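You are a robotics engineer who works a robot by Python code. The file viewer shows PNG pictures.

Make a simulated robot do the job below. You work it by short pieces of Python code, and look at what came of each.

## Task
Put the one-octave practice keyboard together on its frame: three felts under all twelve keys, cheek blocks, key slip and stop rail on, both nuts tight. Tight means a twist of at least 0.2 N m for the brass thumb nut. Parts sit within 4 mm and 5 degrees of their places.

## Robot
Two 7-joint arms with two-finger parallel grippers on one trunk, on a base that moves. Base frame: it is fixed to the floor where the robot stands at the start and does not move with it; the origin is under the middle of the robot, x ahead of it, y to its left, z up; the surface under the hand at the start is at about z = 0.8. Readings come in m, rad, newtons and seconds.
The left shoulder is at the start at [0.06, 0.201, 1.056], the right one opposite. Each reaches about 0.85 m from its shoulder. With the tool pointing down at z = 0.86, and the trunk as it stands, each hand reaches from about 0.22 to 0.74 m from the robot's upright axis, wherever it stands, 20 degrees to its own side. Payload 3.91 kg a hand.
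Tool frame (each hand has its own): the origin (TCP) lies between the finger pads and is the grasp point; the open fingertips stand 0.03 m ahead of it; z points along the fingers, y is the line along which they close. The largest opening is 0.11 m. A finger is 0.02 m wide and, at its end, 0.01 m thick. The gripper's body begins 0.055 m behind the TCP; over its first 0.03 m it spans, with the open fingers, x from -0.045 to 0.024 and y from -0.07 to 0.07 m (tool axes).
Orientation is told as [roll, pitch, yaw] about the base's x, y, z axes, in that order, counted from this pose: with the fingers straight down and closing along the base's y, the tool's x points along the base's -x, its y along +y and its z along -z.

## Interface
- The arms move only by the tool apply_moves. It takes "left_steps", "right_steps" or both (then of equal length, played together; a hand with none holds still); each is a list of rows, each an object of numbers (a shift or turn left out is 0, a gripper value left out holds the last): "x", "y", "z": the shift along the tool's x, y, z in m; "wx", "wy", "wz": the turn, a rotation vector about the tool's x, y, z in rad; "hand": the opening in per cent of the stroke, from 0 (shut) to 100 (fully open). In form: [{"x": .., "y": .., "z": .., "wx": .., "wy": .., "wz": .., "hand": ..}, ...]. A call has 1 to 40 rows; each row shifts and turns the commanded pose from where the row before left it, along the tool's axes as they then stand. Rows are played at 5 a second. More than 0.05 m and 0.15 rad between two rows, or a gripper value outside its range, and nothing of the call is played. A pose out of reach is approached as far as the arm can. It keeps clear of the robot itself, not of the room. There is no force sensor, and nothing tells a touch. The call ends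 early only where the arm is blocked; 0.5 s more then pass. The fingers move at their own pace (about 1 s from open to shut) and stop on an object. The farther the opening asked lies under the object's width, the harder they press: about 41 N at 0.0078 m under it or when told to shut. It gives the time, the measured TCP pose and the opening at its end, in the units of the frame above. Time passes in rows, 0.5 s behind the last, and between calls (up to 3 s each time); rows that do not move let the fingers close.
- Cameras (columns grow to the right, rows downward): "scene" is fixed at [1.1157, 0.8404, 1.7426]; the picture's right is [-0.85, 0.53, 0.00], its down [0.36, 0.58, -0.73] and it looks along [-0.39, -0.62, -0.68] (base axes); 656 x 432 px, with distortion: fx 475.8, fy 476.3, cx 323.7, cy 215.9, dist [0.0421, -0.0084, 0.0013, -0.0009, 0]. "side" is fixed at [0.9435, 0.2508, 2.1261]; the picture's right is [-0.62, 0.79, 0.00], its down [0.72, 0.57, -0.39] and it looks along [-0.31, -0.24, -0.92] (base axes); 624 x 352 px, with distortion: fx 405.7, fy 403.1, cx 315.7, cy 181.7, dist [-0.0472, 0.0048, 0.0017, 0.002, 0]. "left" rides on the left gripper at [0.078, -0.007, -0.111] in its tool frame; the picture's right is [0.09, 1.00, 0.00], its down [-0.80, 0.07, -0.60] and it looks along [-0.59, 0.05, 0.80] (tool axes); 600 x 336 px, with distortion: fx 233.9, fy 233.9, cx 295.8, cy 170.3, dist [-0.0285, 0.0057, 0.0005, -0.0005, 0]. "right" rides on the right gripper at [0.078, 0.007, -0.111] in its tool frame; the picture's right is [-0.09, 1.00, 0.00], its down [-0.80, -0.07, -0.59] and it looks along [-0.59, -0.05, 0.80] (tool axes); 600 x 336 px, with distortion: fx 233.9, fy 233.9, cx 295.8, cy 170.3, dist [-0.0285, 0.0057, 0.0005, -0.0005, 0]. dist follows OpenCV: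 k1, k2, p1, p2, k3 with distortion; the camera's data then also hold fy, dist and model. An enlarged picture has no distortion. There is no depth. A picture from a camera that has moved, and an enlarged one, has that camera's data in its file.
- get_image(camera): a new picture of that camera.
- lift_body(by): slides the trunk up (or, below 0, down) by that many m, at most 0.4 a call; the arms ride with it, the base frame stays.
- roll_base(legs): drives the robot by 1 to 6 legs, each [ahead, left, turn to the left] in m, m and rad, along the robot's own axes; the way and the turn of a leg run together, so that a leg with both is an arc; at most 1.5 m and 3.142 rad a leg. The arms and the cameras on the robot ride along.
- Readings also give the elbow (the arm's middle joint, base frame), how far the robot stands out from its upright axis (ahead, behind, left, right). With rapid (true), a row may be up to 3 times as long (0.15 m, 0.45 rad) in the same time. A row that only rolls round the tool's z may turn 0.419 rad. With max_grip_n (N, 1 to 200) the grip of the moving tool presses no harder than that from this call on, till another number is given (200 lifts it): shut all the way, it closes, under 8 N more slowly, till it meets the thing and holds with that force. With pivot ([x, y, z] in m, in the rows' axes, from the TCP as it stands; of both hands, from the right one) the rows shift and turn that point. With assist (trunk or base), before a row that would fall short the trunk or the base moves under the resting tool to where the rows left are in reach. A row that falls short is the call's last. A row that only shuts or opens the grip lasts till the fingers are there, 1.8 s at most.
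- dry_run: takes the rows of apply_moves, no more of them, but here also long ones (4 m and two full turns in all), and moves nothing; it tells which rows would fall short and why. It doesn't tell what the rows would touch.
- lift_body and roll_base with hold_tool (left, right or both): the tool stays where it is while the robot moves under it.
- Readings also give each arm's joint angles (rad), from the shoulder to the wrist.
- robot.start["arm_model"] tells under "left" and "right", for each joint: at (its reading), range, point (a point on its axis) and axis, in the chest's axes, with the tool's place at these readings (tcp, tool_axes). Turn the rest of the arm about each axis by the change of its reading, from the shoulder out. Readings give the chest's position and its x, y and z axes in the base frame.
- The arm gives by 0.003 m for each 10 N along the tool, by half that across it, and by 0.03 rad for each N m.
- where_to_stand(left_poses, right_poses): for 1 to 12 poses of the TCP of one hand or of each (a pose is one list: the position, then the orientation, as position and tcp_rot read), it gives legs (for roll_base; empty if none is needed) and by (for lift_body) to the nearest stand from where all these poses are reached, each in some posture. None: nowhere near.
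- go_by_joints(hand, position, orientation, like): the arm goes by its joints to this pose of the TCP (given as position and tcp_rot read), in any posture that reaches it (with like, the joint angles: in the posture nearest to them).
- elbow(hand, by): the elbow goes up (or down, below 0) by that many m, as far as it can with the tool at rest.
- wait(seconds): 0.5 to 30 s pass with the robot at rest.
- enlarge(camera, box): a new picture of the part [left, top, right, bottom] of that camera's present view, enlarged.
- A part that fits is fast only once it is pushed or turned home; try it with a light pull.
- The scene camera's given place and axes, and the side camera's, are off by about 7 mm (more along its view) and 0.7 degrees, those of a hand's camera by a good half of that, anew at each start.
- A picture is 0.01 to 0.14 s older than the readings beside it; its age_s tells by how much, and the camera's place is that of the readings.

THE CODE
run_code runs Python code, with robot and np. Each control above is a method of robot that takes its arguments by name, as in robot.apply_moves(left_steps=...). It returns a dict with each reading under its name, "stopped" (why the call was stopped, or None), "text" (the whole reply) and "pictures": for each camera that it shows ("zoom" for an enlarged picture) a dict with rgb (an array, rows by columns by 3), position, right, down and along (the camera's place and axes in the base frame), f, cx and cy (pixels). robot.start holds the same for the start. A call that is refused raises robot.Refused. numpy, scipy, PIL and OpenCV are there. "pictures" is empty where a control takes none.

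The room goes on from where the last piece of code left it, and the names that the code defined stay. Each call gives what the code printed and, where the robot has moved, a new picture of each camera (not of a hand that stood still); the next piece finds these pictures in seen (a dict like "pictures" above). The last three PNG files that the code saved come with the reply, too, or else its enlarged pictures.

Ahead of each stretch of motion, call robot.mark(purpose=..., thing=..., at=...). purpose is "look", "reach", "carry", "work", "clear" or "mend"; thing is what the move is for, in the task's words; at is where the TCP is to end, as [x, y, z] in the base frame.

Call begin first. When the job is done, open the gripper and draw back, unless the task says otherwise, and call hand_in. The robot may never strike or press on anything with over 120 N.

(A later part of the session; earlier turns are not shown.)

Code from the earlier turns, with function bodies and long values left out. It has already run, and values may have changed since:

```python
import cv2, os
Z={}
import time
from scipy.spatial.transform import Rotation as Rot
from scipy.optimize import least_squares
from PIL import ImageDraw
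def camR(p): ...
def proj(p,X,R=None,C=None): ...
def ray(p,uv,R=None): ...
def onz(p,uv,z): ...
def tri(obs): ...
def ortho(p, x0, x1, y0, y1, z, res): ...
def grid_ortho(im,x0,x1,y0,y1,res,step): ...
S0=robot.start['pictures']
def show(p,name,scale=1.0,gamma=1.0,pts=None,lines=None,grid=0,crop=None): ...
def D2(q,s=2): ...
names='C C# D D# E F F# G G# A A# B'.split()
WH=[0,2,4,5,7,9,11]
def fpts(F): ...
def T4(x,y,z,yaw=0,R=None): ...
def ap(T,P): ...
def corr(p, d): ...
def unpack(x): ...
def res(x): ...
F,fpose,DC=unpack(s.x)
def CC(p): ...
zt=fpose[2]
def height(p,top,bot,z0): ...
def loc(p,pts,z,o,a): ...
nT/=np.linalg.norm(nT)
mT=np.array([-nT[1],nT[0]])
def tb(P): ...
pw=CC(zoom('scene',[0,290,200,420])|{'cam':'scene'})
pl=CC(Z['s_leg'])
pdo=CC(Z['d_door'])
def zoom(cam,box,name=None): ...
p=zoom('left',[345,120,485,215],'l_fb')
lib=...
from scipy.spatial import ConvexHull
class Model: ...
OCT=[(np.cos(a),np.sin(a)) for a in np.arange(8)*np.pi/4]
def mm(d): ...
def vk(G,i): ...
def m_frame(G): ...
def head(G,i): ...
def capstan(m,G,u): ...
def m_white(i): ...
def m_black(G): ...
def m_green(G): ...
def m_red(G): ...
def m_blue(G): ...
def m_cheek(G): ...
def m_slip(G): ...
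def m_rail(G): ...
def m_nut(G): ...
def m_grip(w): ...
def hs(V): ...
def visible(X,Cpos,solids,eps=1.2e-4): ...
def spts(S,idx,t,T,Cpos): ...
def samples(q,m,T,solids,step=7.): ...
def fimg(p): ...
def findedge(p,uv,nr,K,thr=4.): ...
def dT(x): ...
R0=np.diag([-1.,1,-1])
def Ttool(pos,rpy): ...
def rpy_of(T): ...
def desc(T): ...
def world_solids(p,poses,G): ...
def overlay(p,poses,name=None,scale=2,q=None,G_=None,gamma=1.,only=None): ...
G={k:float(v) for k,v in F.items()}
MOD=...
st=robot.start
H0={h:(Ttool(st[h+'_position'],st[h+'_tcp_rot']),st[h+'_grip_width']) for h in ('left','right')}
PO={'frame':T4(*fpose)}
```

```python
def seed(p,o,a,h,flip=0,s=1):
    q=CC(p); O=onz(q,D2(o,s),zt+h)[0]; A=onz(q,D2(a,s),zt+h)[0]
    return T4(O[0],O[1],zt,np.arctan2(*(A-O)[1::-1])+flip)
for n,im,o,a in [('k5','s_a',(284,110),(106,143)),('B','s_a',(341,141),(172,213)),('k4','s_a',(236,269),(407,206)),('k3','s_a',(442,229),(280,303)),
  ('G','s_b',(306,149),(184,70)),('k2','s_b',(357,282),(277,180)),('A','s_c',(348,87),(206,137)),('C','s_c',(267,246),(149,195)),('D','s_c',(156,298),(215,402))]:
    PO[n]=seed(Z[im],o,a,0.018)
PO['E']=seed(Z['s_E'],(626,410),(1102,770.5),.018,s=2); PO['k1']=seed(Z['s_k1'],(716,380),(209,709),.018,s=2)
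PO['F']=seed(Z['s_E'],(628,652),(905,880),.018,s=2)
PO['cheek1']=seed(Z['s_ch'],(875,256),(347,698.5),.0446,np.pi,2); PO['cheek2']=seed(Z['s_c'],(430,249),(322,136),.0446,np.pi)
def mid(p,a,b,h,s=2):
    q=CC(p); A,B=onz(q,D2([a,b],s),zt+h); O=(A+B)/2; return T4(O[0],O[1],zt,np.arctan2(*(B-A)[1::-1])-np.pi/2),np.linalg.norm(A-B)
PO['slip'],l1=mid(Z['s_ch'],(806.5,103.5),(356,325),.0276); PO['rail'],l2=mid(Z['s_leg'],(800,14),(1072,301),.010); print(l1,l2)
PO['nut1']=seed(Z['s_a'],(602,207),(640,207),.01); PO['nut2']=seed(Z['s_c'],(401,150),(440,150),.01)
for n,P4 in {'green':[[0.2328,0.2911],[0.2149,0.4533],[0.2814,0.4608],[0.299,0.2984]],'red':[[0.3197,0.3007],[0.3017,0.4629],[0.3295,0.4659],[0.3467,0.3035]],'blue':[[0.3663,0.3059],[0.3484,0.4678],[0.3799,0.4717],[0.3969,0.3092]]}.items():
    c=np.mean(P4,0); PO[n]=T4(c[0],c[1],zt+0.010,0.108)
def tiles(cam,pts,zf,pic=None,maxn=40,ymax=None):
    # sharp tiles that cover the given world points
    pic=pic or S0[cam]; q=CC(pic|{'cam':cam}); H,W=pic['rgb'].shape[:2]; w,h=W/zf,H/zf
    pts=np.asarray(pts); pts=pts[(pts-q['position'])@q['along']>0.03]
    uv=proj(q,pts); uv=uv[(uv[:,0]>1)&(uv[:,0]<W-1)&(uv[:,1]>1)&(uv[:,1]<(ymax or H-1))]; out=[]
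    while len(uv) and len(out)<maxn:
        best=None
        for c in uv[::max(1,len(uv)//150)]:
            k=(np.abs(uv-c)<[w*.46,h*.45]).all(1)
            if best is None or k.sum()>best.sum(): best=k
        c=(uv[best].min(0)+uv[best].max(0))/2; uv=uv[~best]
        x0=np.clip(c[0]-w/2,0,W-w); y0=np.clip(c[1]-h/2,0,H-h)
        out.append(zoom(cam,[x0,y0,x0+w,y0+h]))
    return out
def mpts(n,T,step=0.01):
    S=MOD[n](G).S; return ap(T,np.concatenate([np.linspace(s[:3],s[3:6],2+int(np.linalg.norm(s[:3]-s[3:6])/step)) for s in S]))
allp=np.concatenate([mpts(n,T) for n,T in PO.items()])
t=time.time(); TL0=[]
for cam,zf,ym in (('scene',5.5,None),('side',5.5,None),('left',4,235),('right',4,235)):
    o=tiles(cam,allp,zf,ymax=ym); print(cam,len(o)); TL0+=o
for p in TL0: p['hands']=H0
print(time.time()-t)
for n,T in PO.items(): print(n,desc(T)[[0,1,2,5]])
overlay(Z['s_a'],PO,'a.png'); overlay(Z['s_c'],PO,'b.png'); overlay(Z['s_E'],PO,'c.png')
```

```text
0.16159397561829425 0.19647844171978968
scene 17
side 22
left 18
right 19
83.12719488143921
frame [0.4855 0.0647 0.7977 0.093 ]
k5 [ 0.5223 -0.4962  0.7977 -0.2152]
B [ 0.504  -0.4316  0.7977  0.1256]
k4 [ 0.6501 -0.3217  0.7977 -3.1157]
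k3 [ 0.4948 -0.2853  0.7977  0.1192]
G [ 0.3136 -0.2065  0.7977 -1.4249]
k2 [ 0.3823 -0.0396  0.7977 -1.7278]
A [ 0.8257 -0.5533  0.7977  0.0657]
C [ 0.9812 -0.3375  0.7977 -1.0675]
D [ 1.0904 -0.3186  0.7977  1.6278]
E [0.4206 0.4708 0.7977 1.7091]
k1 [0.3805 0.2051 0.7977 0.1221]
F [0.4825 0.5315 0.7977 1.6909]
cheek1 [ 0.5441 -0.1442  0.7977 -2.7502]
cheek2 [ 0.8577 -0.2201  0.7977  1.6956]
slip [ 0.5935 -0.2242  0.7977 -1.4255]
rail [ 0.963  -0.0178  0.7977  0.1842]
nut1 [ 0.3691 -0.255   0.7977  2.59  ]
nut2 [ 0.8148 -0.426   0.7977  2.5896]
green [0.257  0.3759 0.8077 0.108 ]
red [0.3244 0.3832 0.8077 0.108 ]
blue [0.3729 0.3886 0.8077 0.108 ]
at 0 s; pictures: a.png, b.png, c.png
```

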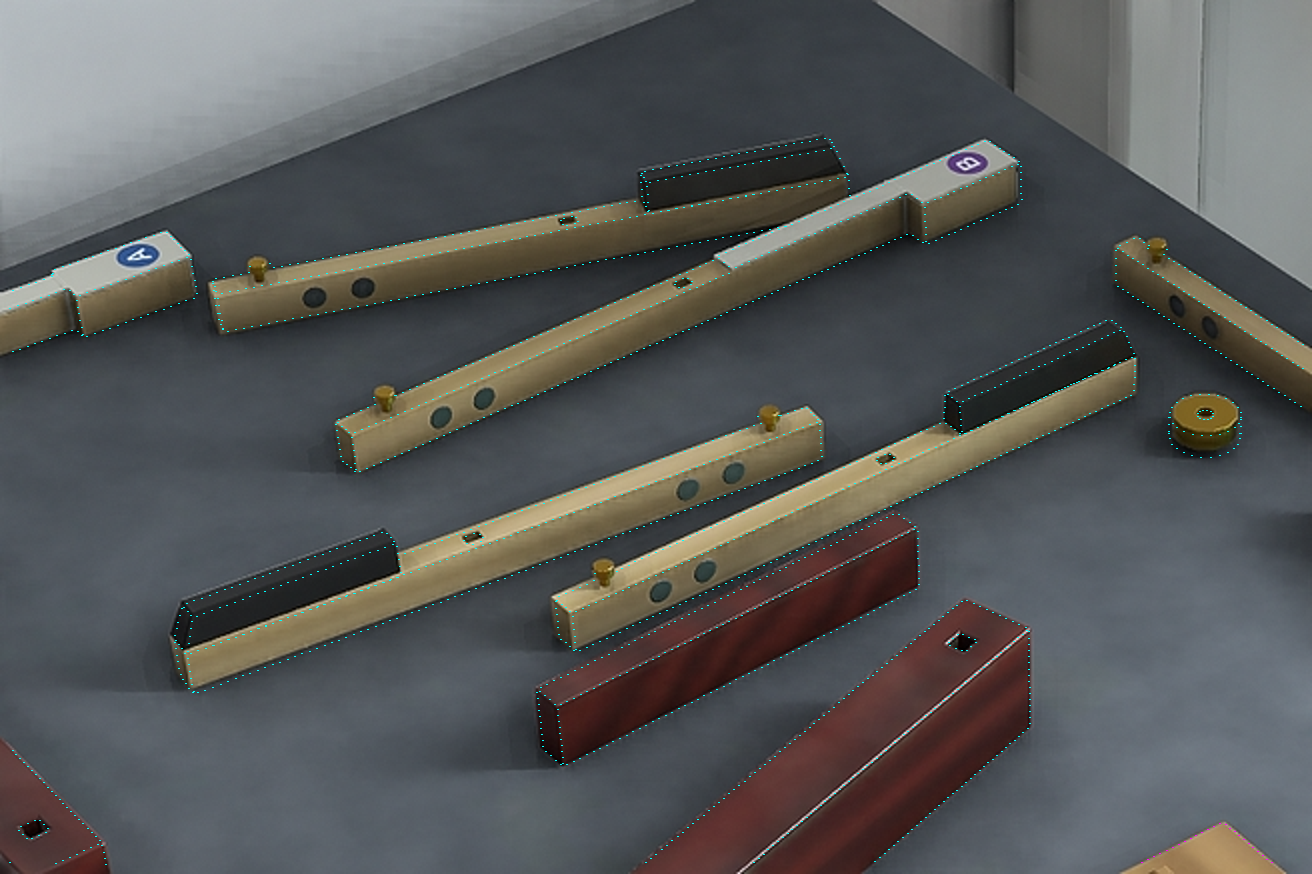

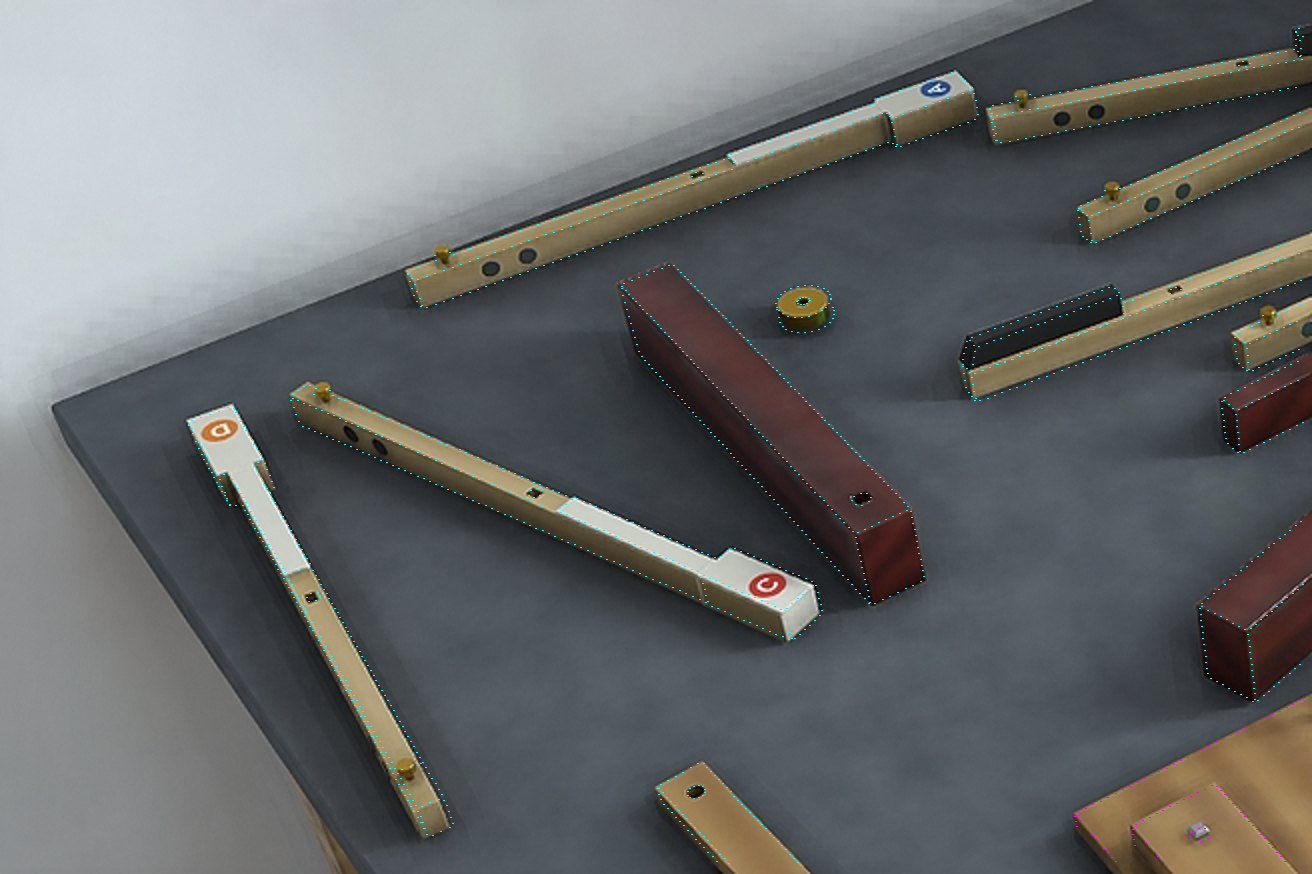

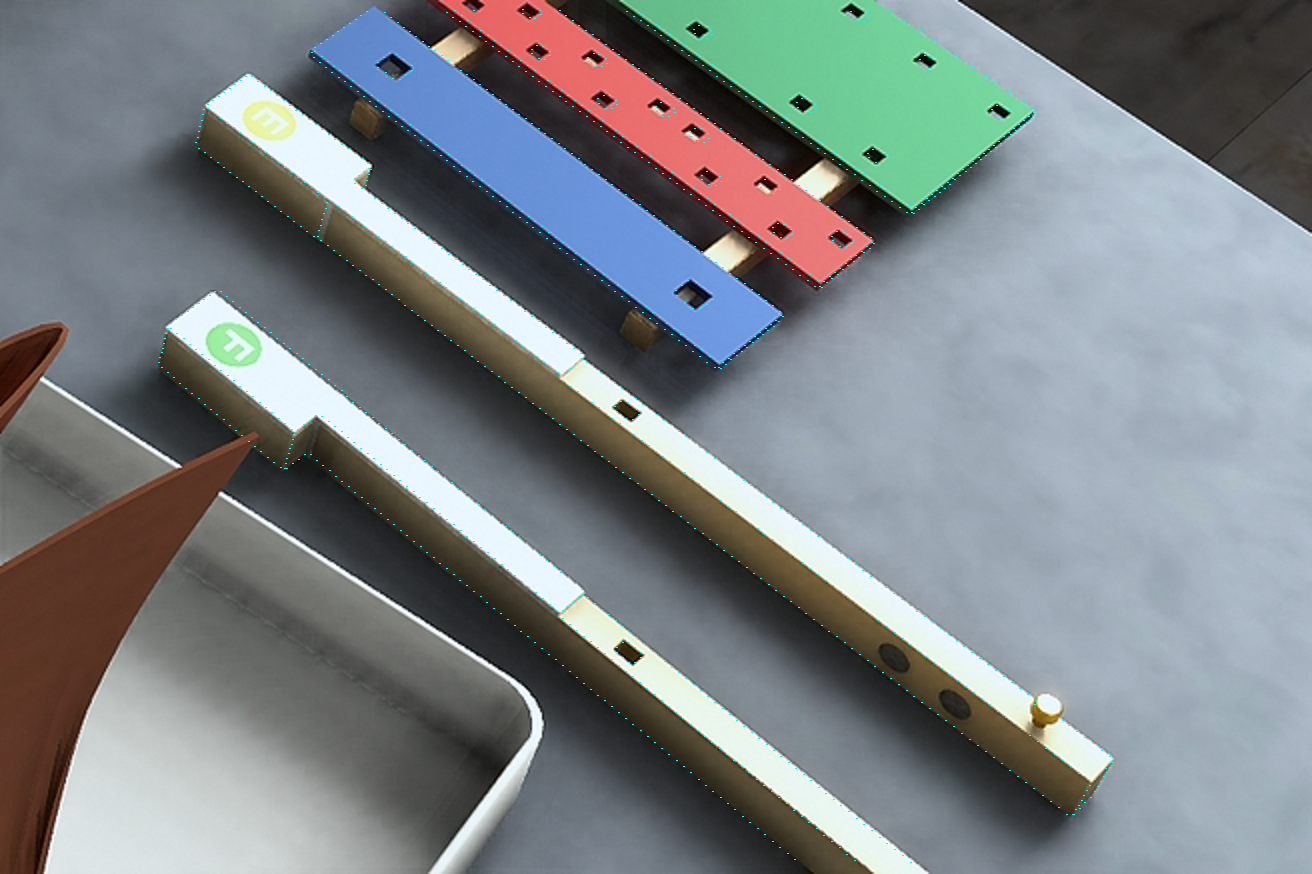

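```python
lib=r'''
class MD(dict):
    def __missing__(s,k): return s[k.split('@')[0]]
MOD=MD(MOD)
class Spy(dict):
    def __init__(s,d): super().__init__(d); s.used=set()
    def __getitem__(s,k): s.used.add(k); return super().__getitem__(k)
CAMSIG={'scene':(.007,.007),'side':(.007,.007),'left':(.004,.003),'right':(.004,.003)}
VW={}
def camq(p,dc=None,dv=None):
    q=corr(p,DC[p['cam']] if dc is None else dc)
    if dv is None: dv=VW.get(p.get('view'))
    if dv is not None and p['cam'] in p.get('hands',{}):
        o=p['hands'][p['cam']][0][:3,3]; Rv=Rot.from_rotvec(dv[3:]).as_matrix()
        q['position']=o+Rv@(q['position']-o)+dv[:3]
        for k in ('right','down','along'): q[k]=Rv@q[k]
    return q
CC=camq
def fit(pics,poses,free,cams=(),shape=(),views=None,Ks=(8,5,3,3),table=False,fingers=(),use=None,verbose=True,gsig=0.002,step=7.,ret=False,camfix=None):
    """poses: name->T (changed in place); free: name->6 sigmas (part axes). table: shared z shift of all free parts. views: sigma6 for each hand view"""
    ix={}; n=0; sig=[]
    def add(k,s):
        nonlocal n; s=np.atleast_1d(np.asarray(s,float)); ix[k]=np.arange(n,n+len(s)); n+=len(s); sig.extend(s)
    for k,s in free.items(): add(('p',k),np.maximum(s,1e-7))
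    for c in cams: add(('c',c),[CAMSIG[c][0]]*3+[CAMSIG[c][1]]*3)
    for k in shape: add(('g',k),gsig)
    if table: add('zt',0.01)
    vs=sorted({p['view'] for p in pics if p.get('view')}) if views is not None else []
    for v in vs: add(('v',v),views); VW.setdefault(v,np.zeros(6))
    sig=np.array(sig); x=np.zeros(n); P0={k:poses[k].copy() for k in free}; G0=dict(G)
    for c in cams: x[ix[('c',c)]]=DC[c]
    for v in vs: x[ix[('v',v)]]=VW[v]
    def pose(k,x):
        if k not in free: return poses[k]
        T=P0[k]@dT(x[ix[('p',k)]])
        if table: T[2,3]+=x[ix['zt']][0]
        return T
    def cam(p,x): return camq(p,x[ix[('c',p['cam'])]] if p['cam'] in cams else None,x[ix[('v',p['view'])]] if p.get('view') in vs else None)
    for K in Ks:
        obs=[]; mods={}; dmods={}
        for k in poses:
            f=MOD[k]
            if f not in mods:
                sp=Spy(G); mods[f]=f(sp); dmods[f]=[g for g in shape if g in sp.used]
        for p in pics:
            q=cam(p,x); nm=[k for k in p.get('objs',poses) if k in poses]; H,W=p['rgb'].shape[:2]
            sol=[]; inv=[]
            for k in nm:
                for V in mods[MOD[k]].sol:
                    V=ap(poses[k],V); zc=(V-q['position'])@q['along']
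                    if zc.max()<0.01: continue
                    if zc.min()>0.02:
                        uv=proj(q,V) if q.get('dist') is None else np.array([[0,0],[W,H]])
                        if (uv.max(0)<0).any() or (uv.min(0)>[W,H]).any(): continue
                    sol.append(V); inv.append(k)
            for h,(T,w) in p.get('hands',{}).items(): sol+=[ap(T,V) for V in m_grip(w).sol]
            sol+=list(p.get('extra',[]))
            for k in dict.fromkeys(inv):
                if use is not None and k not in use: continue
                m=mods[MOD[k]]; idx,t,uv,nr=samples(q,m,poses[k],sol,step)
                if len(idx)<3: continue
                off,g,ok=findedge(p,uv,nr,K)
                if ok.sum()<3: continue
                idx,t,uv,nr,off,g=idx[ok],t[ok],uv[ok],nr[ok],off[ok],g[ok]
                w=np.minimum(g/12,1)**.5/np.sqrt(1+np.bincount(idx)[idx]/6.)/0.7
                obs.append((p,k,idx,t,uv+off[:,None]*nr,nr,w))
        for it in range(2):
            Hs=np.diag(1/sig**2); b=-x/sig**2; stat={}
            Sb={f:f(G).S for f in mods}; Sd={(f,g):f(dict(G,**{g:G[g]+1e-5})).S for f in mods for g in dmods[f]}
            for p,k,idx,t,uv,nr,w in obs:
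                f=MOD[k]
                def r_(q,T,S): return ((proj(q,spts(S,idx,t,T,q['position'])[0])-uv)*nr).sum(1)
                q=cam(p,x); T=pose(k,x); r=r_(q,T,Sb[f]); cols=[]; J=[]
                for key in ([('p',k)] if k in free else [])+(['zt'] if table and k in free else []):
                    for i in ix[key]:
                        if sig[i]<2e-7: continue
                        y=x.copy(); y[i]+=1e-5; cols.append(i); J.append((r_(q,pose(k,y),Sb[f])-r)/1e-5)
                for key in [('c',p['cam']),('v',p.get('view'))]:
                    for i in ix.get(key,[]):
                        y=x.copy(); y[i]+=1e-5; cols.append(i); J.append((r_(cam(p,y),T,Sb[f])-r)/1e-5)
                for g in dmods[f]: cols.append(ix[('g',g)][0]); J.append((r_(q,T,Sd[(f,g)])-r)/1e-5)
                stat.setdefault((p['cam'],k),[]).append(r)
                if not cols: continue
                J=np.array(J).T; ww=w**2/(1+(r/max(K/4,0.8))**2); cols=np.array(cols)
                Hs[np.ix_(cols,cols)]+=J.T@(J*ww[:,None]); b[cols]-=J.T@(ww*r)
            for p,Pt,uv,s in fingers:
                if p['cam'] not in cams: continue
                X=ap(p['hands'][p['cam']][0],Pt); cols=ix[('c',p['cam'])]
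                r_=lambda d:(proj(corr(p,d),X)-uv).ravel()/s
                r=r_(x[cols]); J=np.array([(r_(x[cols]+1e-5*e)-r)/1e-5 for e in np.eye(6)]).T
                Hs[np.ix_(cols,cols)]+=J.T@J; b[cols]-=J.T@r
            Dg=1/np.sqrt(np.diag(Hs)); cov=Dg[:,None]*np.linalg.inv(Hs*Dg[:,None]*Dg[None,:])*Dg[None,:]; x=x+cov@b
            for k in free: poses[k]=pose(k,x)
            for c in cams: DC[c]=x[ix[('c',c)]].copy()
            for v in vs: VW[v]=x[ix[('v',v)]].copy()
            for g in shape: G[g]=G0[g]+x[ix[('g',g)][0]]
    sd=np.sqrt(np.diag(cov))
    if verbose:
        print('  '.join('%s/%s n%d m%.2f'%(c[:2],k,len(np.concatenate(r)),np.median(np.abs(np.concatenate(r)))) for (c,k),r in sorted(stat.items())))
    out={k:(x[i],sd[i]) for k,i in ix.items()}
    if ret: out['obs']=obs; out['cov']=cov; out['ix']=ix
    return out
FLAT=[.02,.02,0,0,0,.1]
'''
open('lib2.py','w').write(lib); exec(lib)
p=zoom('right',[125,115,265,210],'r_fa'); p['hands']=H0; show(p,'a.png',2,1,grid=50)
p=zoom('right',[345,100,485,195],'r_fb'); p['hands']=H0; show(p,'b.png',2,1,grid=50)
overlay([p for p in TL0 if p['cam']=='right'][0],PO,'c.png')
```

```text
at 0 s; pictures: a.png, b.png, c.png
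```

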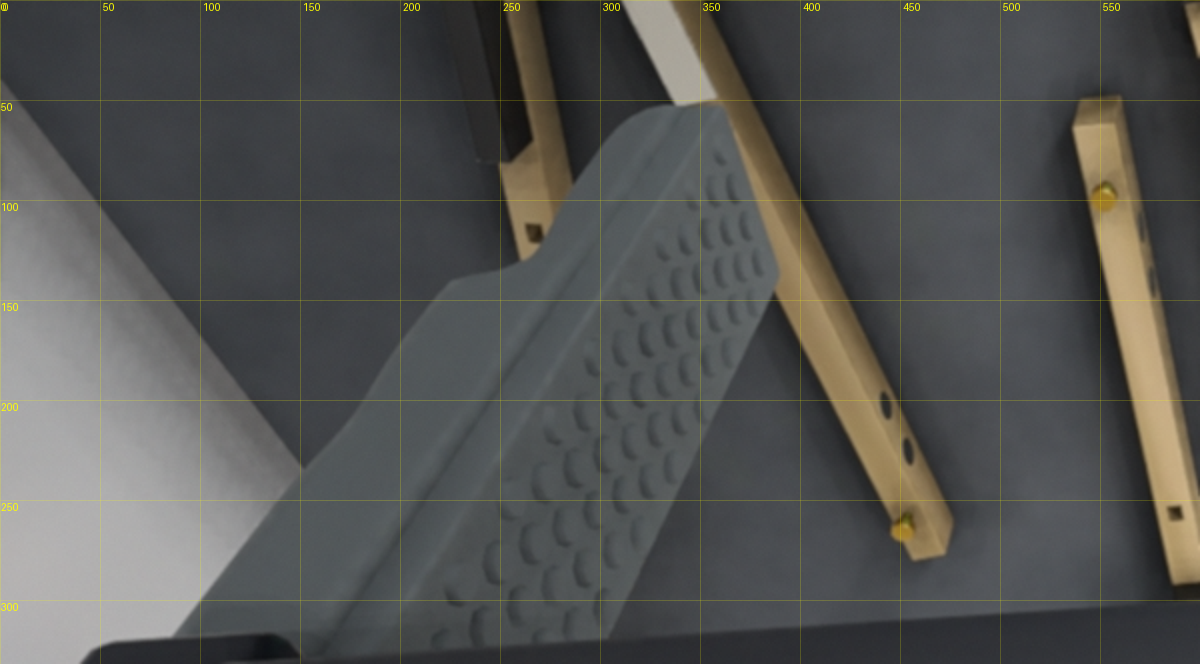

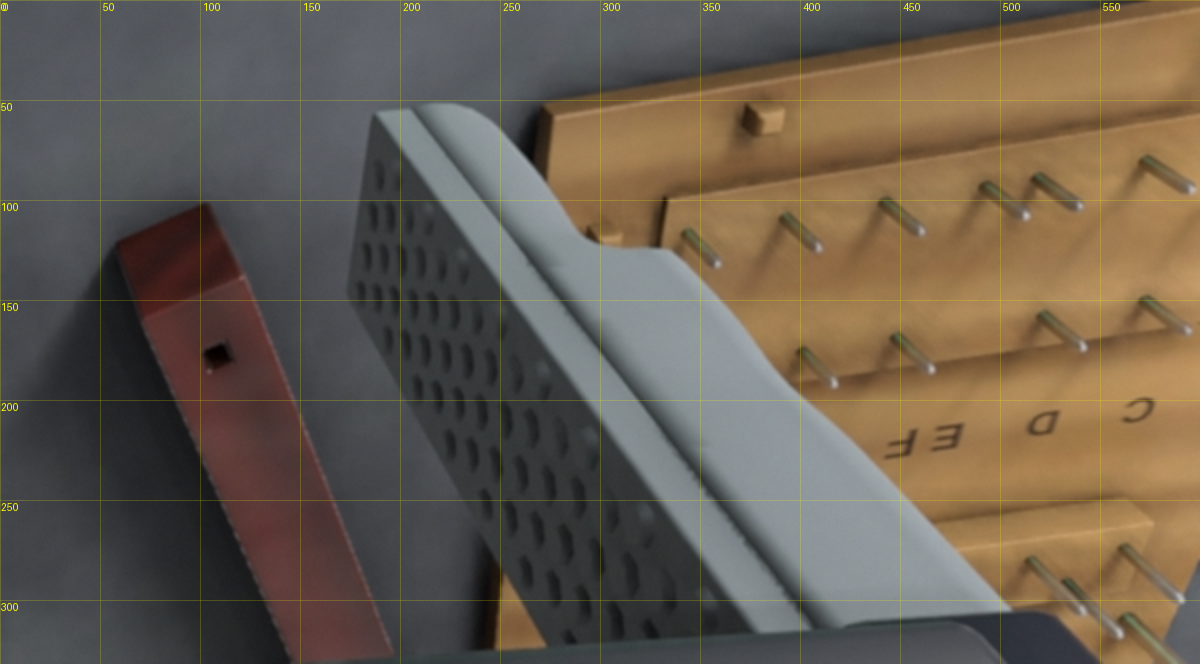

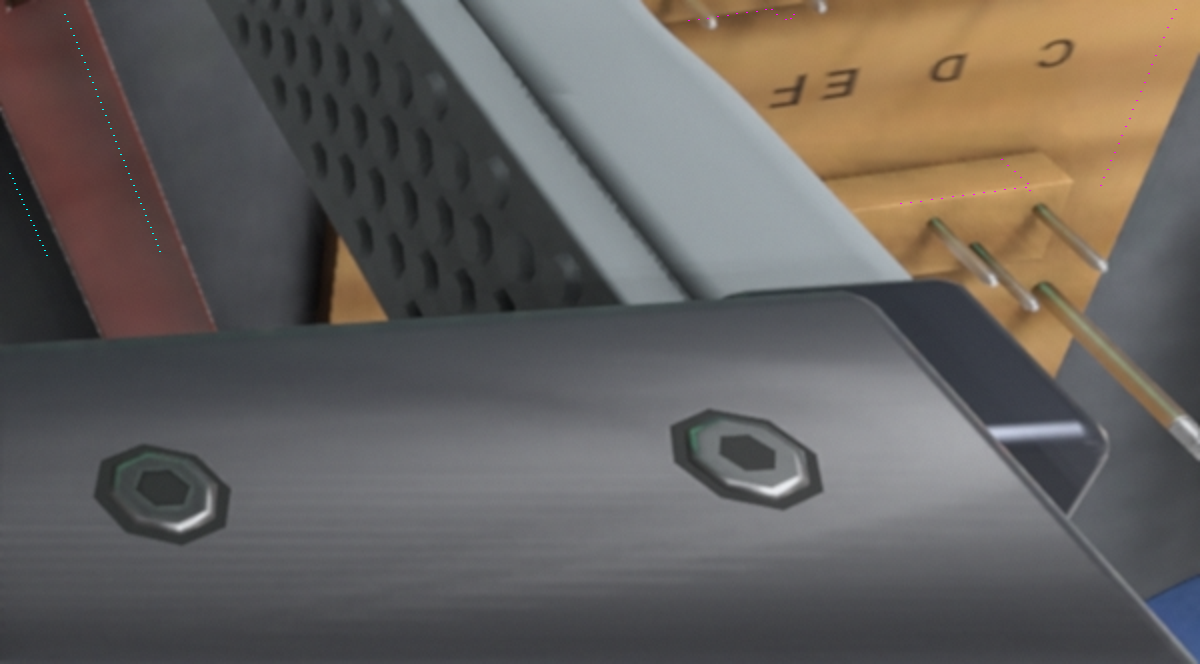

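```python
P_=fpts(F); Tf=PO['frame']
cp=[(Z['r_fb'],ap(Tf,[P_[k] for k in ['Bfrt','Ffrt','fBt','fAt','fGt','fFt','fEt','fDt']]),D2([(553,115),(668,198),(715,262),(817,246),(920,230),(1024,214),(1077,205),(1190,188)])),
    (Z['r_fb'],ap(PO['cheek1'],[[0,0,.0446]]),D2([(217,356)])),(Z['r_fa'],np.r_[ap(PO['k5'],[[0,0,.018]]),ap(PO['k4'],[[0,0,.018]])],D2([(535,232),(1175,513)]))]
s=least_squares(lambda d:np.concatenate([(proj(corr(p,d),X)-uv).ravel() for p,X,uv in cp]+[d/0.01]),np.zeros(6),x_scale=.001); DC['right']=s.x; print(s.x,np.abs(s.fun).max())
FC={'l_fa':(-1,[(739,105),(760,272)]),'l_fb':(1,[(344,90),(291,247)]),'r_fa':(-1,[(724,103),(780,273)]),'r_fb':(1,[(373,114),(346,291)])}
def fingercheck():
    for k,(s,uv) in FC.items():
        p=Z[k]; T=p['hands'][p['cam']][0]; q=corr(p,DC[p['cam']]); Ti=np.linalg.inv(T); C=ap(Ti,q['position']); d=ray(q,D2(uv))@Ti[:3,:3].T
        print(k,np.round(1000*(C+d*((0.03-C[2])/d[:,2])[:,None]),1).ravel())
fingercheck()
t=time.time()
shape=[k for k in G if k not in ('ch','cv','bw','kw','cr','c0','c1','cp')]
o=fit(TL0,PO,{k:([.02,.02,0.002,0,0,.1] if k in('green','red','blue') else FLAT) for k in PO},cams=['scene','side','left','right'],shape=shape,table=True,Ks=(12,8,5,3,3),step=10)
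print(time.time()-t); print(DC); print({k:float(round(v*1000,2)) for k,v in G.items()})
fingercheck(); print(desc(PO['frame']),o['zt'])
```

```text
[-0.0092  0.002   0.001  -0.0044 -0.0032  0.0084] 1.857067174178269
l_fa [ 11.2 -55.   30.   -7.1 -54.9  30. ]
l_fb [11.1 52.4 30.  -7.3 52.2 30. ]
r_fa [ 11.7 -56.1  30.   -7.  -56.1  30. ]
r_fb [11.9 51.5 30.  -6.2 51.5 30. ]
le/A n34 m0.16  le/B n69 m0.21  le/E n473 m0.32  le/F n358 m0.49  le/blue n304 m0.14  le/cheek1 n242 m0.47  le/frame n819 m0.43  le/k1 n196 m0.29  le/k2 n412 m0.18  le/k3 n345 m0.21  le/k4 n210 m0.15  le/nut1 n44 m0.48  le/red n137 m0.27  le/slip n242 m0.17  ri/B n277 m0.27  ri/G n266 m0.35  ri/cheek1 n209 m0.36  ri/frame n409 m0.43  ri/k1 n175 m0.22  ri/k2 n704 m0.36  ri/k3 n521 m0.32  ri/k4 n270 m0.33  ri/k5 n127 m0.61  ri/nut1 n148 m0.17  ri/slip n155 m0.27  sc/A n260 m0.18  sc/B n216 m0.20  sc/C n464 m0.15  sc/D n425 m0.17  sc/E n533 m0.42  sc/F n545 m0.43  sc/G n239 m0.17  sc/blue n442 m0.15  sc/cheek1 n363 m0.20  sc/cheek2 n398 m0.46  sc/frame n1422 m0.23  sc/green n576 m0.13  sc/k1 n286 m0.33  sc/k2 n282 m0.27  sc/k3 n365 m0.23  sc/k4 n349 m0.18  sc/k5 n192 m0.21  sc/nut1 n106 m0.16  sc/nut2 n140 m0.25  sc/rail n356 m0.17  sc/red n543 m0.09  sc/slip n243 m0.19  si/A n290 m0.21  si/B n313 m0.13  si/C n474 m0.14  si/D n300 m0.39  si/E n254 m0.16  si/F n258 m0.24  si/G n380 m0.13  si/blue n262 m0.08  si/cheek1 n337 m0.65  si/cheek2 n283 m0.34  si/frame n1526 m0.36  si/green n458 m0.19  si/k1 n314 m0.39  si/k2 n421 m0.12  si/k3 n452 m0.25  si/k4 n320 m0.15  si/k5 n302 m0.27  si/nut1 n129 m0.21  si/nut2 n137 m0.21  si/rail n197 m0.21  si/red n348 m0.21  si/slip n177 m0.16
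53.47739291191101
{'scene': array([ 0.001 ,  0.0035, -0.0058,  0.0047, -0.0015, -0.0115]), 'side': array([ 0.0033,  0.0023, -0.0001, -0.0028, -0.0024,  0.0145]), 'left': array([-0.0012,  0.0006,  0.0001, -0.0031,  0.0019, -0.0039]), 'right': array([-0.007 , -0.0027,  0.0025,  0.0018, -0.0008,  0.0045])}
{'L': 351.62, 'W': 113.75, 'T': 11.03, 'f0': 29.59, 'f1': 100.72, 'fw': 81.12, 'fh': 4.11, 'b0': 169.19, 'b1': 198.75, 'bw': 81.54, 'bh': 13.99, 'k0': 298.99, 'k1': 340.3, 'kw': 81.48, 'kh': 13.86, 'pitch': 13.52, 'uw': 42.45, 'ub': 90.05, 'pw': 179.35, 'pb': 191.26, 'fp': 16.2, 'bp': 24.63, 'su': 225.83, 'sv': 97.65, 'sh': 69.13, 'ku': 319.3, 'kv': 59.44, 'cu': 39.9, 'cv': 98.18, 'ch': 8.93, 'lu': 9.24, 'lv': 59.49, 'pr': 1.51, 'sr': 2.91, 'pa': 3.11, 'ph': 7.0, 'ka': 2.57, 'wk': 12.01, 'hk': 17.27, 'pt': 1.75, 'wf': 159.36, 'hl': 50.44, 'wp': 19.87, 'wt': 158.38, 'hg': 0.85, 'hu': 6.81, 'hv': 4.83, 'cp': 19.0, 'cr': 4.0, 'c0': 5.0, 'c1': 7.5, 'bf': 117.55, 'be': 31.8, 'bt': 146.39, 'sw': 8.13, 'sb': 5.96, 'shh': 13.91, 'ft': 0.03, 'g0': -33.44, 'g1': 33.63, 'r0': -13.77, 'r1': 13.85, 'bl': 15.88, 'fl': 81.15, 'fhu': 5.28, 'fhv': 5.26, 'bhu': 8.23, 'chf': 222.79, 'chr': 21.75, 'chw': 14.61, 'chh': 44.2, 'cho': 6.97, 'slw': 7.01, 'sll': 80.68, 'slh': 26.85, 'rw': 11.82, 'rl': 111.86, 'rh': 10.98, 'rr': 3.72, 'nr': 12.76, 'nh': 12.44, 'ni': 2.99}
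l_fa [ 10.2 -57.   30.   -8.5 -56.8  30. ]
l_fb [10.2 53.5 30.  -8.8 53.5 30. ]
r_fa [  9.9 -52.6  30.   -9.4 -52.7  30. ]
r_fb [ 9.9 58.6 30.  -8.9 58.5 30. ]
[0.4842 0.0672 0.8025 0.     0.     0.0946] (array([0.0048]), array([0.0021]))
at 0 s; pictures: none, as the robot has not moved
```

```python
G.update(mm(dict(ft=3,bhu=9.0,ka=3.6)))
for n in ('green','red','blue'): PO[n][2,3]=PO['frame'][2,3]+0.010
FING=[(Z[k],np.array([[.0095,s*.0553,.03],[-.0095,s*.0553,.03]]),D2(uv),1.0) for k,(s,uv) in FC.items()]
for p in TL0:
    if p['cam'] in ('left','right'): p['view']=p['cam']+'0'
# first move the camera offsets onto the fingertips while the views absorb the change
shape=[k for k in G if k not in ('ch','cv','bw','kw','cr','c0','c1','cp','ft','ka')]
o=fit(TL0,PO,{k:([.02,.02,0.002,0,0,.1] if k in('green','red','blue') else FLAT) for k in PO},cams=['scene','side','left','right'],shape=shape,table=True,Ks=(5,3,3,2.5),step=10,fingers=FING,views=[.0007]*3+[.002]*3,verbose=False)
print(DC,VW); print({k:float(round(v*1000,2)) for k,v in G.items()})
fingercheck(); print(desc(PO['frame']),o['zt'],[PO[n][2,3] for n in ('green','red','blue')])
for k in Z:
    if Z[k]['cam'] in ('left','right'): Z[k]['view']=Z[k]['cam']+'0'
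overlay(Z['s_fe'],PO,'a.png'); overlay(Z['s_k1'],PO,'b.png'); overlay(Z['s_ch'],PO,'c.png',gamma=.7)
```

```text
{'scene': array([ 0.0011,  0.003 , -0.0062,  0.0039, -0.0001, -0.0144]), 'side': array([ 0.0037,  0.0018, -0.0007, -0.0034, -0.0008,  0.0118]), 'left': array([-0.0013,  0.0012, -0.0004, -0.0016,  0.0026, -0.0036]), 'right': array([-0.0059, -0.0024,  0.0028, -0.0012, -0.0002,  0.0056])} {'left0': array([-0.    , -0.0018, -0.0003, -0.    , -0.    , -0.0002]), 'right0': array([-0.    ,  0.0018,  0.0003, -0.0004, -0.0013,  0.0006])}
{'L': 352.53, 'W': 114.04, 'T': 11.11, 'f0': 29.67, 'f1': 100.98, 'fw': 81.3, 'fh': 4.08, 'b0': 169.63, 'b1': 199.27, 'bw': 81.54, 'bh': 14.02, 'k0': 299.79, 'k1': 341.21, 'kw': 81.48, 'kh': 14.06, 'pitch': 13.55, 'uw': 42.64, 'ub': 90.36, 'pw': 179.86, 'pb': 191.8, 'fp': 16.1, 'bp': 24.58, 'su': 226.43, 'sv': 97.85, 'sh': 69.14, 'ku': 319.7, 'kv': 59.56, 'cu': 39.87, 'cv': 98.18, 'ch': 8.93, 'lu': 9.17, 'lv': 59.62, 'pr': 1.55, 'sr': 2.92, 'pa': 3.19, 'ph': 7.0, 'ka': 3.6, 'wk': 12.03, 'hk': 17.32, 'pt': 1.76, 'wf': 159.79, 'hl': 50.59, 'wp': 19.93, 'wt': 158.77, 'hg': 0.85, 'hu': 6.83, 'hv': 4.84, 'cp': 19.0, 'cr': 4.0, 'c0': 5.0, 'c1': 7.5, 'bf': 117.86, 'be': 31.88, 'bt': 146.77, 'sw': 8.14, 'sb': 5.98, 'shh': 13.94, 'ft': 3.0, 'g0': -33.52, 'g1': 33.82, 'r0': -13.83, 'r1': 13.97, 'bl': 15.91, 'fl': 81.21, 'fhu': 5.29, 'fhv': 5.14, 'bhu': 8.26, 'chf': 223.38, 'chr': 21.82, 'chw': 14.64, 'chh': 44.26, 'cho': 6.94, 'slw': 7.03, 'sll': 80.89, 'slh': 26.92, 'rw': 11.85, 'rl': 112.13, 'rh': 11.03, 'rr': 3.73, 'nr': 12.8, 'nh': 12.47, 'ni': 3.0}
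l_fa [  9.4 -55.4  30.   -9.3 -55.2  30. ]
l_fb [ 9.5 55.3 30.  -9.6 55.2 30. ]
r_fa [  9.5 -55.3  30.   -9.7 -55.4  30. ]
r_fb [ 9.4 55.4 30.  -9.2 55.3 30. ]
[0.4853 0.0671 0.8012 0.     0.     0.0954] (array([-0.0013]), array([0.0008])) [np.float64(0.8135185547230449), np.float64(0.8134755715003396), np.float64(0.8134401608435533)]
at 0 s; pictures: a.png, b.png, c.png
```

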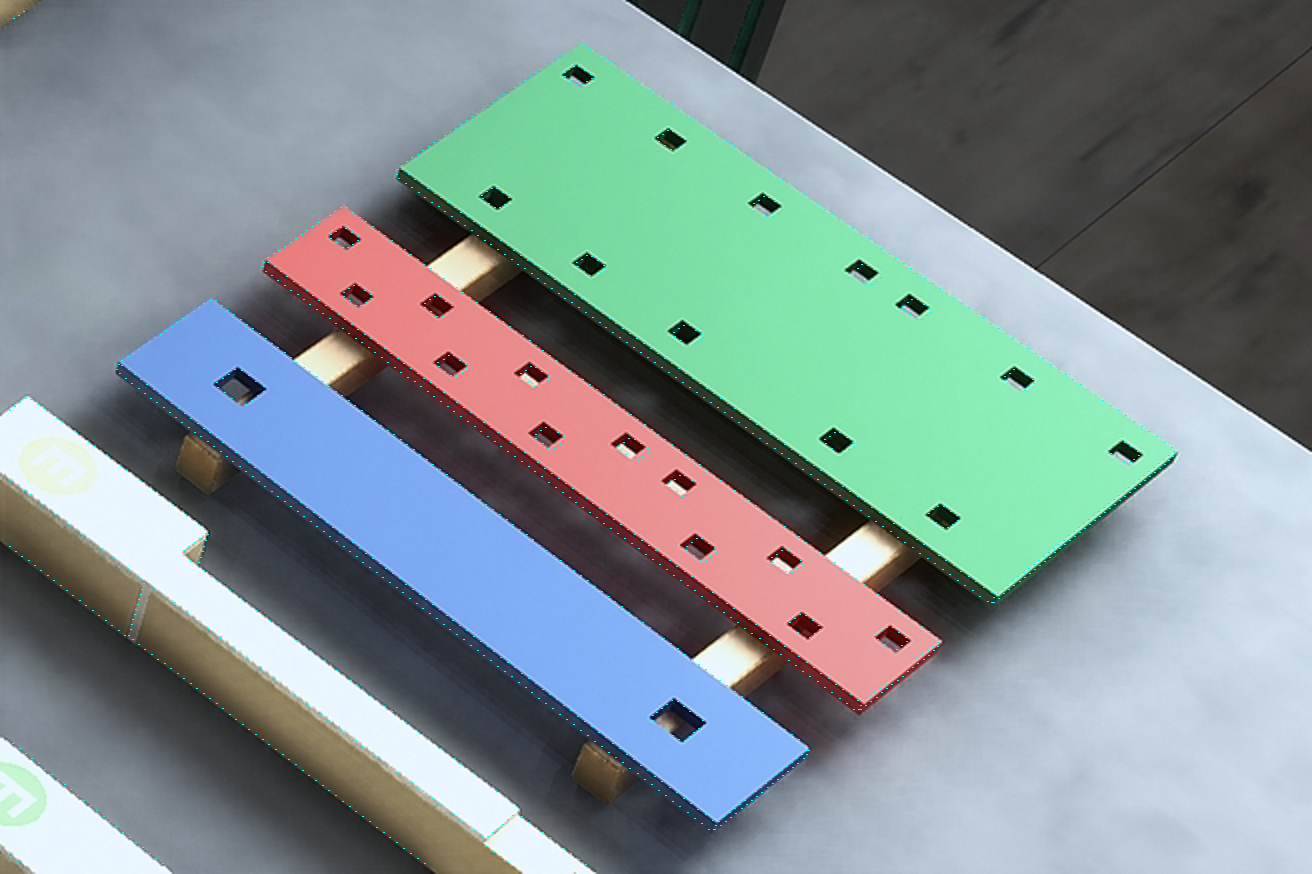

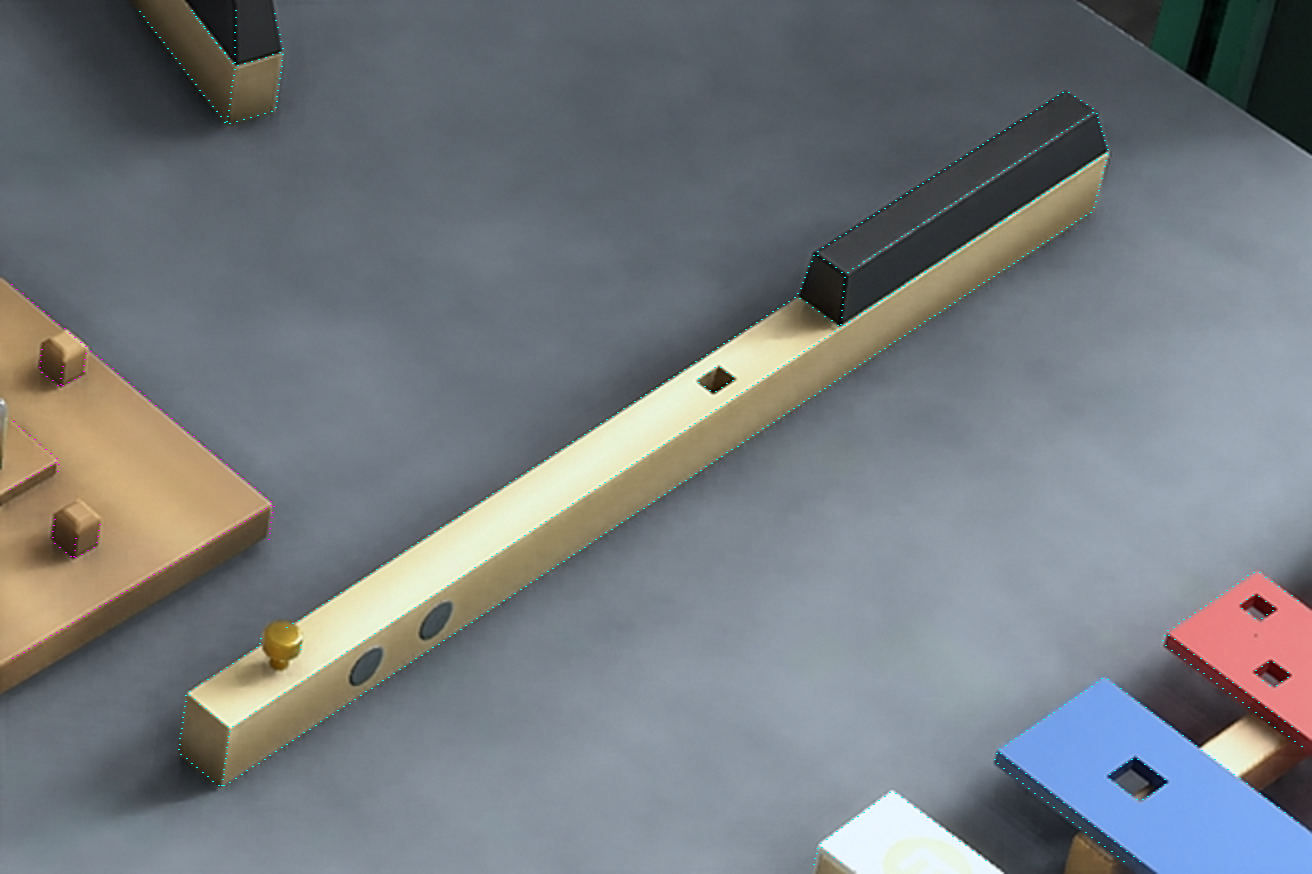

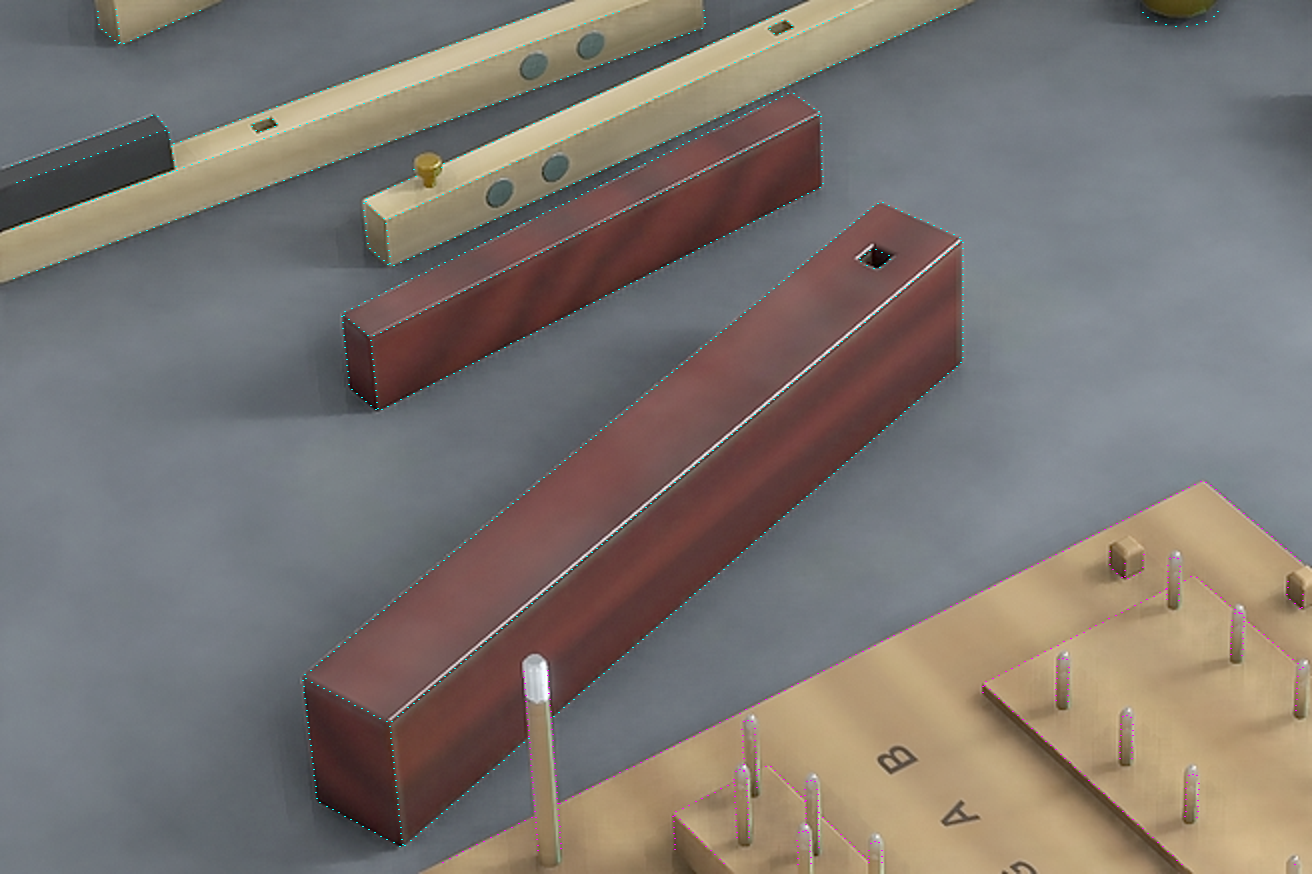

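```python
lib=r'''
AM=robot.start['arm_model']
def fk(h,q,full=False):
    a=AM[h]; T=np.eye(4); pts=[]
    for p,ax,d in zip(a['point'],a['axis'],np.asarray(q)-a['at']):
        p=np.array(p); ax=np.array(ax)/np.linalg.norm(ax); pts.append(ap(T,p))
        R=Rot.from_rotvec(ax*d).as_matrix(); J=np.eye(4); J[:3,:3]=R; J[:3,3]=p-R@p; T=T@J
    E=np.eye(4); E[:3,:3]=np.array(a['tool_axes']).T; E[:3,3]=a['tcp']; U,_,V=np.linalg.svd(E[:3,:3]); E[:3,:3]=U@V
    return (T@E,np.array(pts)) if full else T@E
def ik(h,Tw,stand,zc=1.144,q0=None):
    Tc=T4(stand[0],stand[1],zc,stand[2]); Tt=np.linalg.inv(Tc)@Tw; rg=np.array(AM[h]['range']); q0=np.array(AM[h]['at'] if q0 is None else q0,float)
    def r(q):
        T=fk(h,q); return np.r_[(T[:3,3]-Tt[:3,3])*100,Rot.from_matrix(T[:3,:3].T@Tt[:3,:3]).as_rotvec()*20,(q-q0)*[.02,.02,.05,.005,.02,.005,.001]]
    s=least_squares(r,np.clip(q0,rg[:,0]+.02,rg[:,1]-.02),bounds=(rg[:,0]+.01,rg[:,1]-.01))
    return s.x,np.linalg.norm(s.fun[:6])/100,ap(Tc,fk(h,s.x,True)[1])
inv=np.linalg.inv
def grasp(u,v,tip,yaw=0.,roll=0.):
    """tool pose in the part's frame: fingertips at (u,v,tip); roll about the part's u"""
    T=T4(u,v,tip,R=Rot.from_euler('x',roll).as_matrix()@Rot.from_euler('z',yaw).as_matrix()@R0); return T@T4(0,0,-0.03)
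def up(T,h): T=T.copy(); T[2,3]+=h; return T
def seat(n):
    T=G['T']; zk=T+G['bh']+G['ft']
    if n in names:
        i=names.index(n); return T4(G['pw'] if i in WH else G['pb'],vk(G,i),zk)
    return {'green':T4((G['uw']+G['ub'])/2,0,T+G['fh']),'red':T4((G['pw']+G['pb'])/2,0,T+G['bh']),'blue':T4(G['ku'],0,T+G['kh']),
      'cheekL':T4(G['su'],G['sv'],T),'cheekR':T4(G['su'],-G['sv'],T),'slip':T4(G['lu'],0,T),'rail':T4(G['su'],0,T+G['chh']),
      'nutL':T4(G['su'],G['sv'],T+G['chh']+G['rh']),'nutR':T4(G['su'],-G['sv'],T+G['chh']+G['rh'])}[n]
'''
open('lib3.py','w').write(lib); exec(lib)
def chk(h,stand,label,T,zc=1.144,q0=None):
    q,e,pts=ik(h,T,stand,zc,q0); sh=pts[1]
    print('%-5s %-12s err %.3f dist %.3f yaw %4.0f q %s elbow %s'%(h,label,e,np.linalg.norm((T[:3,3]-sh)[:2]),np.degrees(rpy_of(T)[2]),np.round(q,2),np.round(pts[3],2))); return q
Tf=PO['frame']; d2r=np.pi/180
print('S0')
for y in (90,-90): chk('left',(0,0,0),'green',PO['green']@grasp(0,0,0,y*d2r),1.054)
chk('right',(0,0,0),'G',PO['G']@grasp(.033,0,.005),1.054)
S1=(0.17,-0.06,0); print('S1')
for n in ('green','red','blue'):
    for y in (90,-90):
        if n!='green': chk('left',S1,n+' pick',PO[n]@grasp(0,0,0,y*d2r))
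        chk('left',S1,n+' put',Tf@seat(n)@grasp(0,0,0,y*d2r))
for n in 'FE': chk('left',S1,n+' pick',PO[n]@grasp(.033,0,.005)); chk('left',S1,n+' put',Tf@seat(n)@grasp(.033,0,.005))
chk('right',S1,'G put',Tf@seat('G')@grasp(.033,0,.005))
S2=(0.247,-0.189,47*d2r); print('S2')
for n in 'ADC': chk('right',S2,n+' pick',PO[n]@grasp(.033,0,.005,roll=-0.2 if n=='D' else 0)); chk('right',S2,n+' put',Tf@seat(n)@grasp(.033,0,.005))
chk('right',S2,'D pick',PO['D']@grasp(.033,0,.005,roll=0.2))
```

```text
S0
left  green        err 0.000 dist 0.265 yaw   96 q [ 0.48  0.31 -0.25  2.31 -0.57  0.36  1.51] elbow [0.15 0.36 1.34]
left  green        err 0.000 dist 0.265 yaw  -84 q [ 0.48  0.31 -0.24  2.31 -0.57  0.36 -1.64] elbow [0.15 0.36 1.34]
right G            err 0.000 dist 0.262 yaw  -81 q [ 0.3   0.51  0.17  2.31 -1.05  0.5   2.24] elbow [ 0.22 -0.35  1.31]
S1
left  green put    err 0.000 dist 0.330 yaw   95 q [-0.3   0.97 -0.23  2.03 -0.64  0.26  2.46] elbow [0.49 0.13 1.35]
left  green put    err 0.000 dist 0.330 yaw  -85 q [-0.29  0.97 -0.23  2.03 -0.65  0.26 -0.68] elbow [0.49 0.13 1.35]
left  red pick     err 0.000 dist 0.260 yaw   96 q [ 1.01  0.56 -0.24  2.26 -0.31  0.    0.8 ] elbow [0.32 0.38 1.36]
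left  red put      err 0.000 dist 0.445 yaw   95 q [-0.15  1.04 -0.13  1.6  -0.43  0.58  2.12] elbow [0.52 0.16 1.32]
left  red pick     err 0.000 dist 0.260 yaw  -84 q [ 1.01  0.56 -0.24  2.26 -0.31  0.   -2.34] elbow [0.32 0.38 1.36]
left  red put      err 0.000 dist 0.445 yaw  -85 q [-0.15  1.03 -0.13  1.6  -0.43  0.58 -1.02] elbow [0.52 0.16 1.32]
left  blue pick    err 0.000 dist 0.287 yaw   96 q [ 0.85  0.59 -0.26  2.18 -0.32  0.09  0.95] elbow [0.35 0.37 1.36]
left  blue put     err 0.000 dist 0.577 yaw   95 q [-0.07  1.29 -0.1   0.92 -0.31  0.97  1.88] elbow [0.55 0.15 1.24]
left  blue pick    err 0.000 dist 0.287 yaw  -84 q [ 0.85  0.59 -0.26  2.18 -0.33  0.09 -2.19] elbow [0.35 0.37 1.36]
left  blue put     err 0.000 dist 0.577 yaw  -85 q [-0.07  1.29 -0.1   0.92 -0.31  0.97 -1.26] elbow [0.55 0.15 1.24]
left  F pick       err 0.000 dist 0.489 yaw   98 q [ 0.95  0.82 -0.17  1.39 -0.09  0.64  0.72] elbow [0.37 0.41 1.29]
left  F put        err 0.000 dist 0.470 yaw    5 q [-0.12  1.05 -0.13  1.5  -0.4   0.66  0.48] elbow [0.52 0.17 1.32]
left  E pick       err 0.000 dist 0.406 yaw   98 q [ 0.97  0.69 -0.19  1.74 -0.09  0.4   0.69] elbow [0.35 0.4  1.33]
left  E put        err 0.000 dist 0.468 yaw    5 q [-0.1   1.03 -0.13  1.51 -0.4   0.65  0.45] elbow [0.52 0.17 1.32]
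right G put        err 0.000 dist 0.574 yaw    5 q [-0.44  1.45  0.23  0.95 -0.64  1.03  0.8 ] elbow [ 0.53 -0.14  1.23]
S2
right A pick       err 0.000 dist 0.500 yaw    4 q [ 1.46  0.8   0.14  1.34 -0.27  0.68 -0.45] elbow [ 0.68 -0.47  1.28]
right A put        err 0.000 dist 0.420 yaw    5 q [ 0.13  0.96  0.17  1.71 -0.86  0.66  1.43] elbow [ 0.69 -0.15  1.32]
right D pick       err 0.000 dist 0.649 yaw   93 q [ 0.89  1.19  0.2   0.64 -0.49  0.9  -1.46] elbow [ 0.77 -0.32  1.18]
right D put        err 0.000 dist 0.491 yaw    5 q [-0.01  1.12  0.19  1.4  -0.75  0.82  1.4 ] elbow [ 0.68 -0.09  1.28]
right C pick       err 0.000 dist 0.568 yaw  -62 q [ 1.05  1.01  0.18  0.96 -0.44  0.93  1.14] elbow [ 0.75 -0.38  1.23]
right C put        err 0.000 dist 0.513 yaw    5 q [-0.05  1.18  0.2   1.3  -0.72  0.87  1.39] elbow [ 0.67 -0.08  1.27]
right D pick       err 0.042 dist 0.661 yaw   93 q [ 0.82  1.45  0.17  0.04 -0.42  1.45 -1.61] elbow [ 0.77 -0.28  1.1 ]
at 0 s; pictures: none, as the robot has not moved
```

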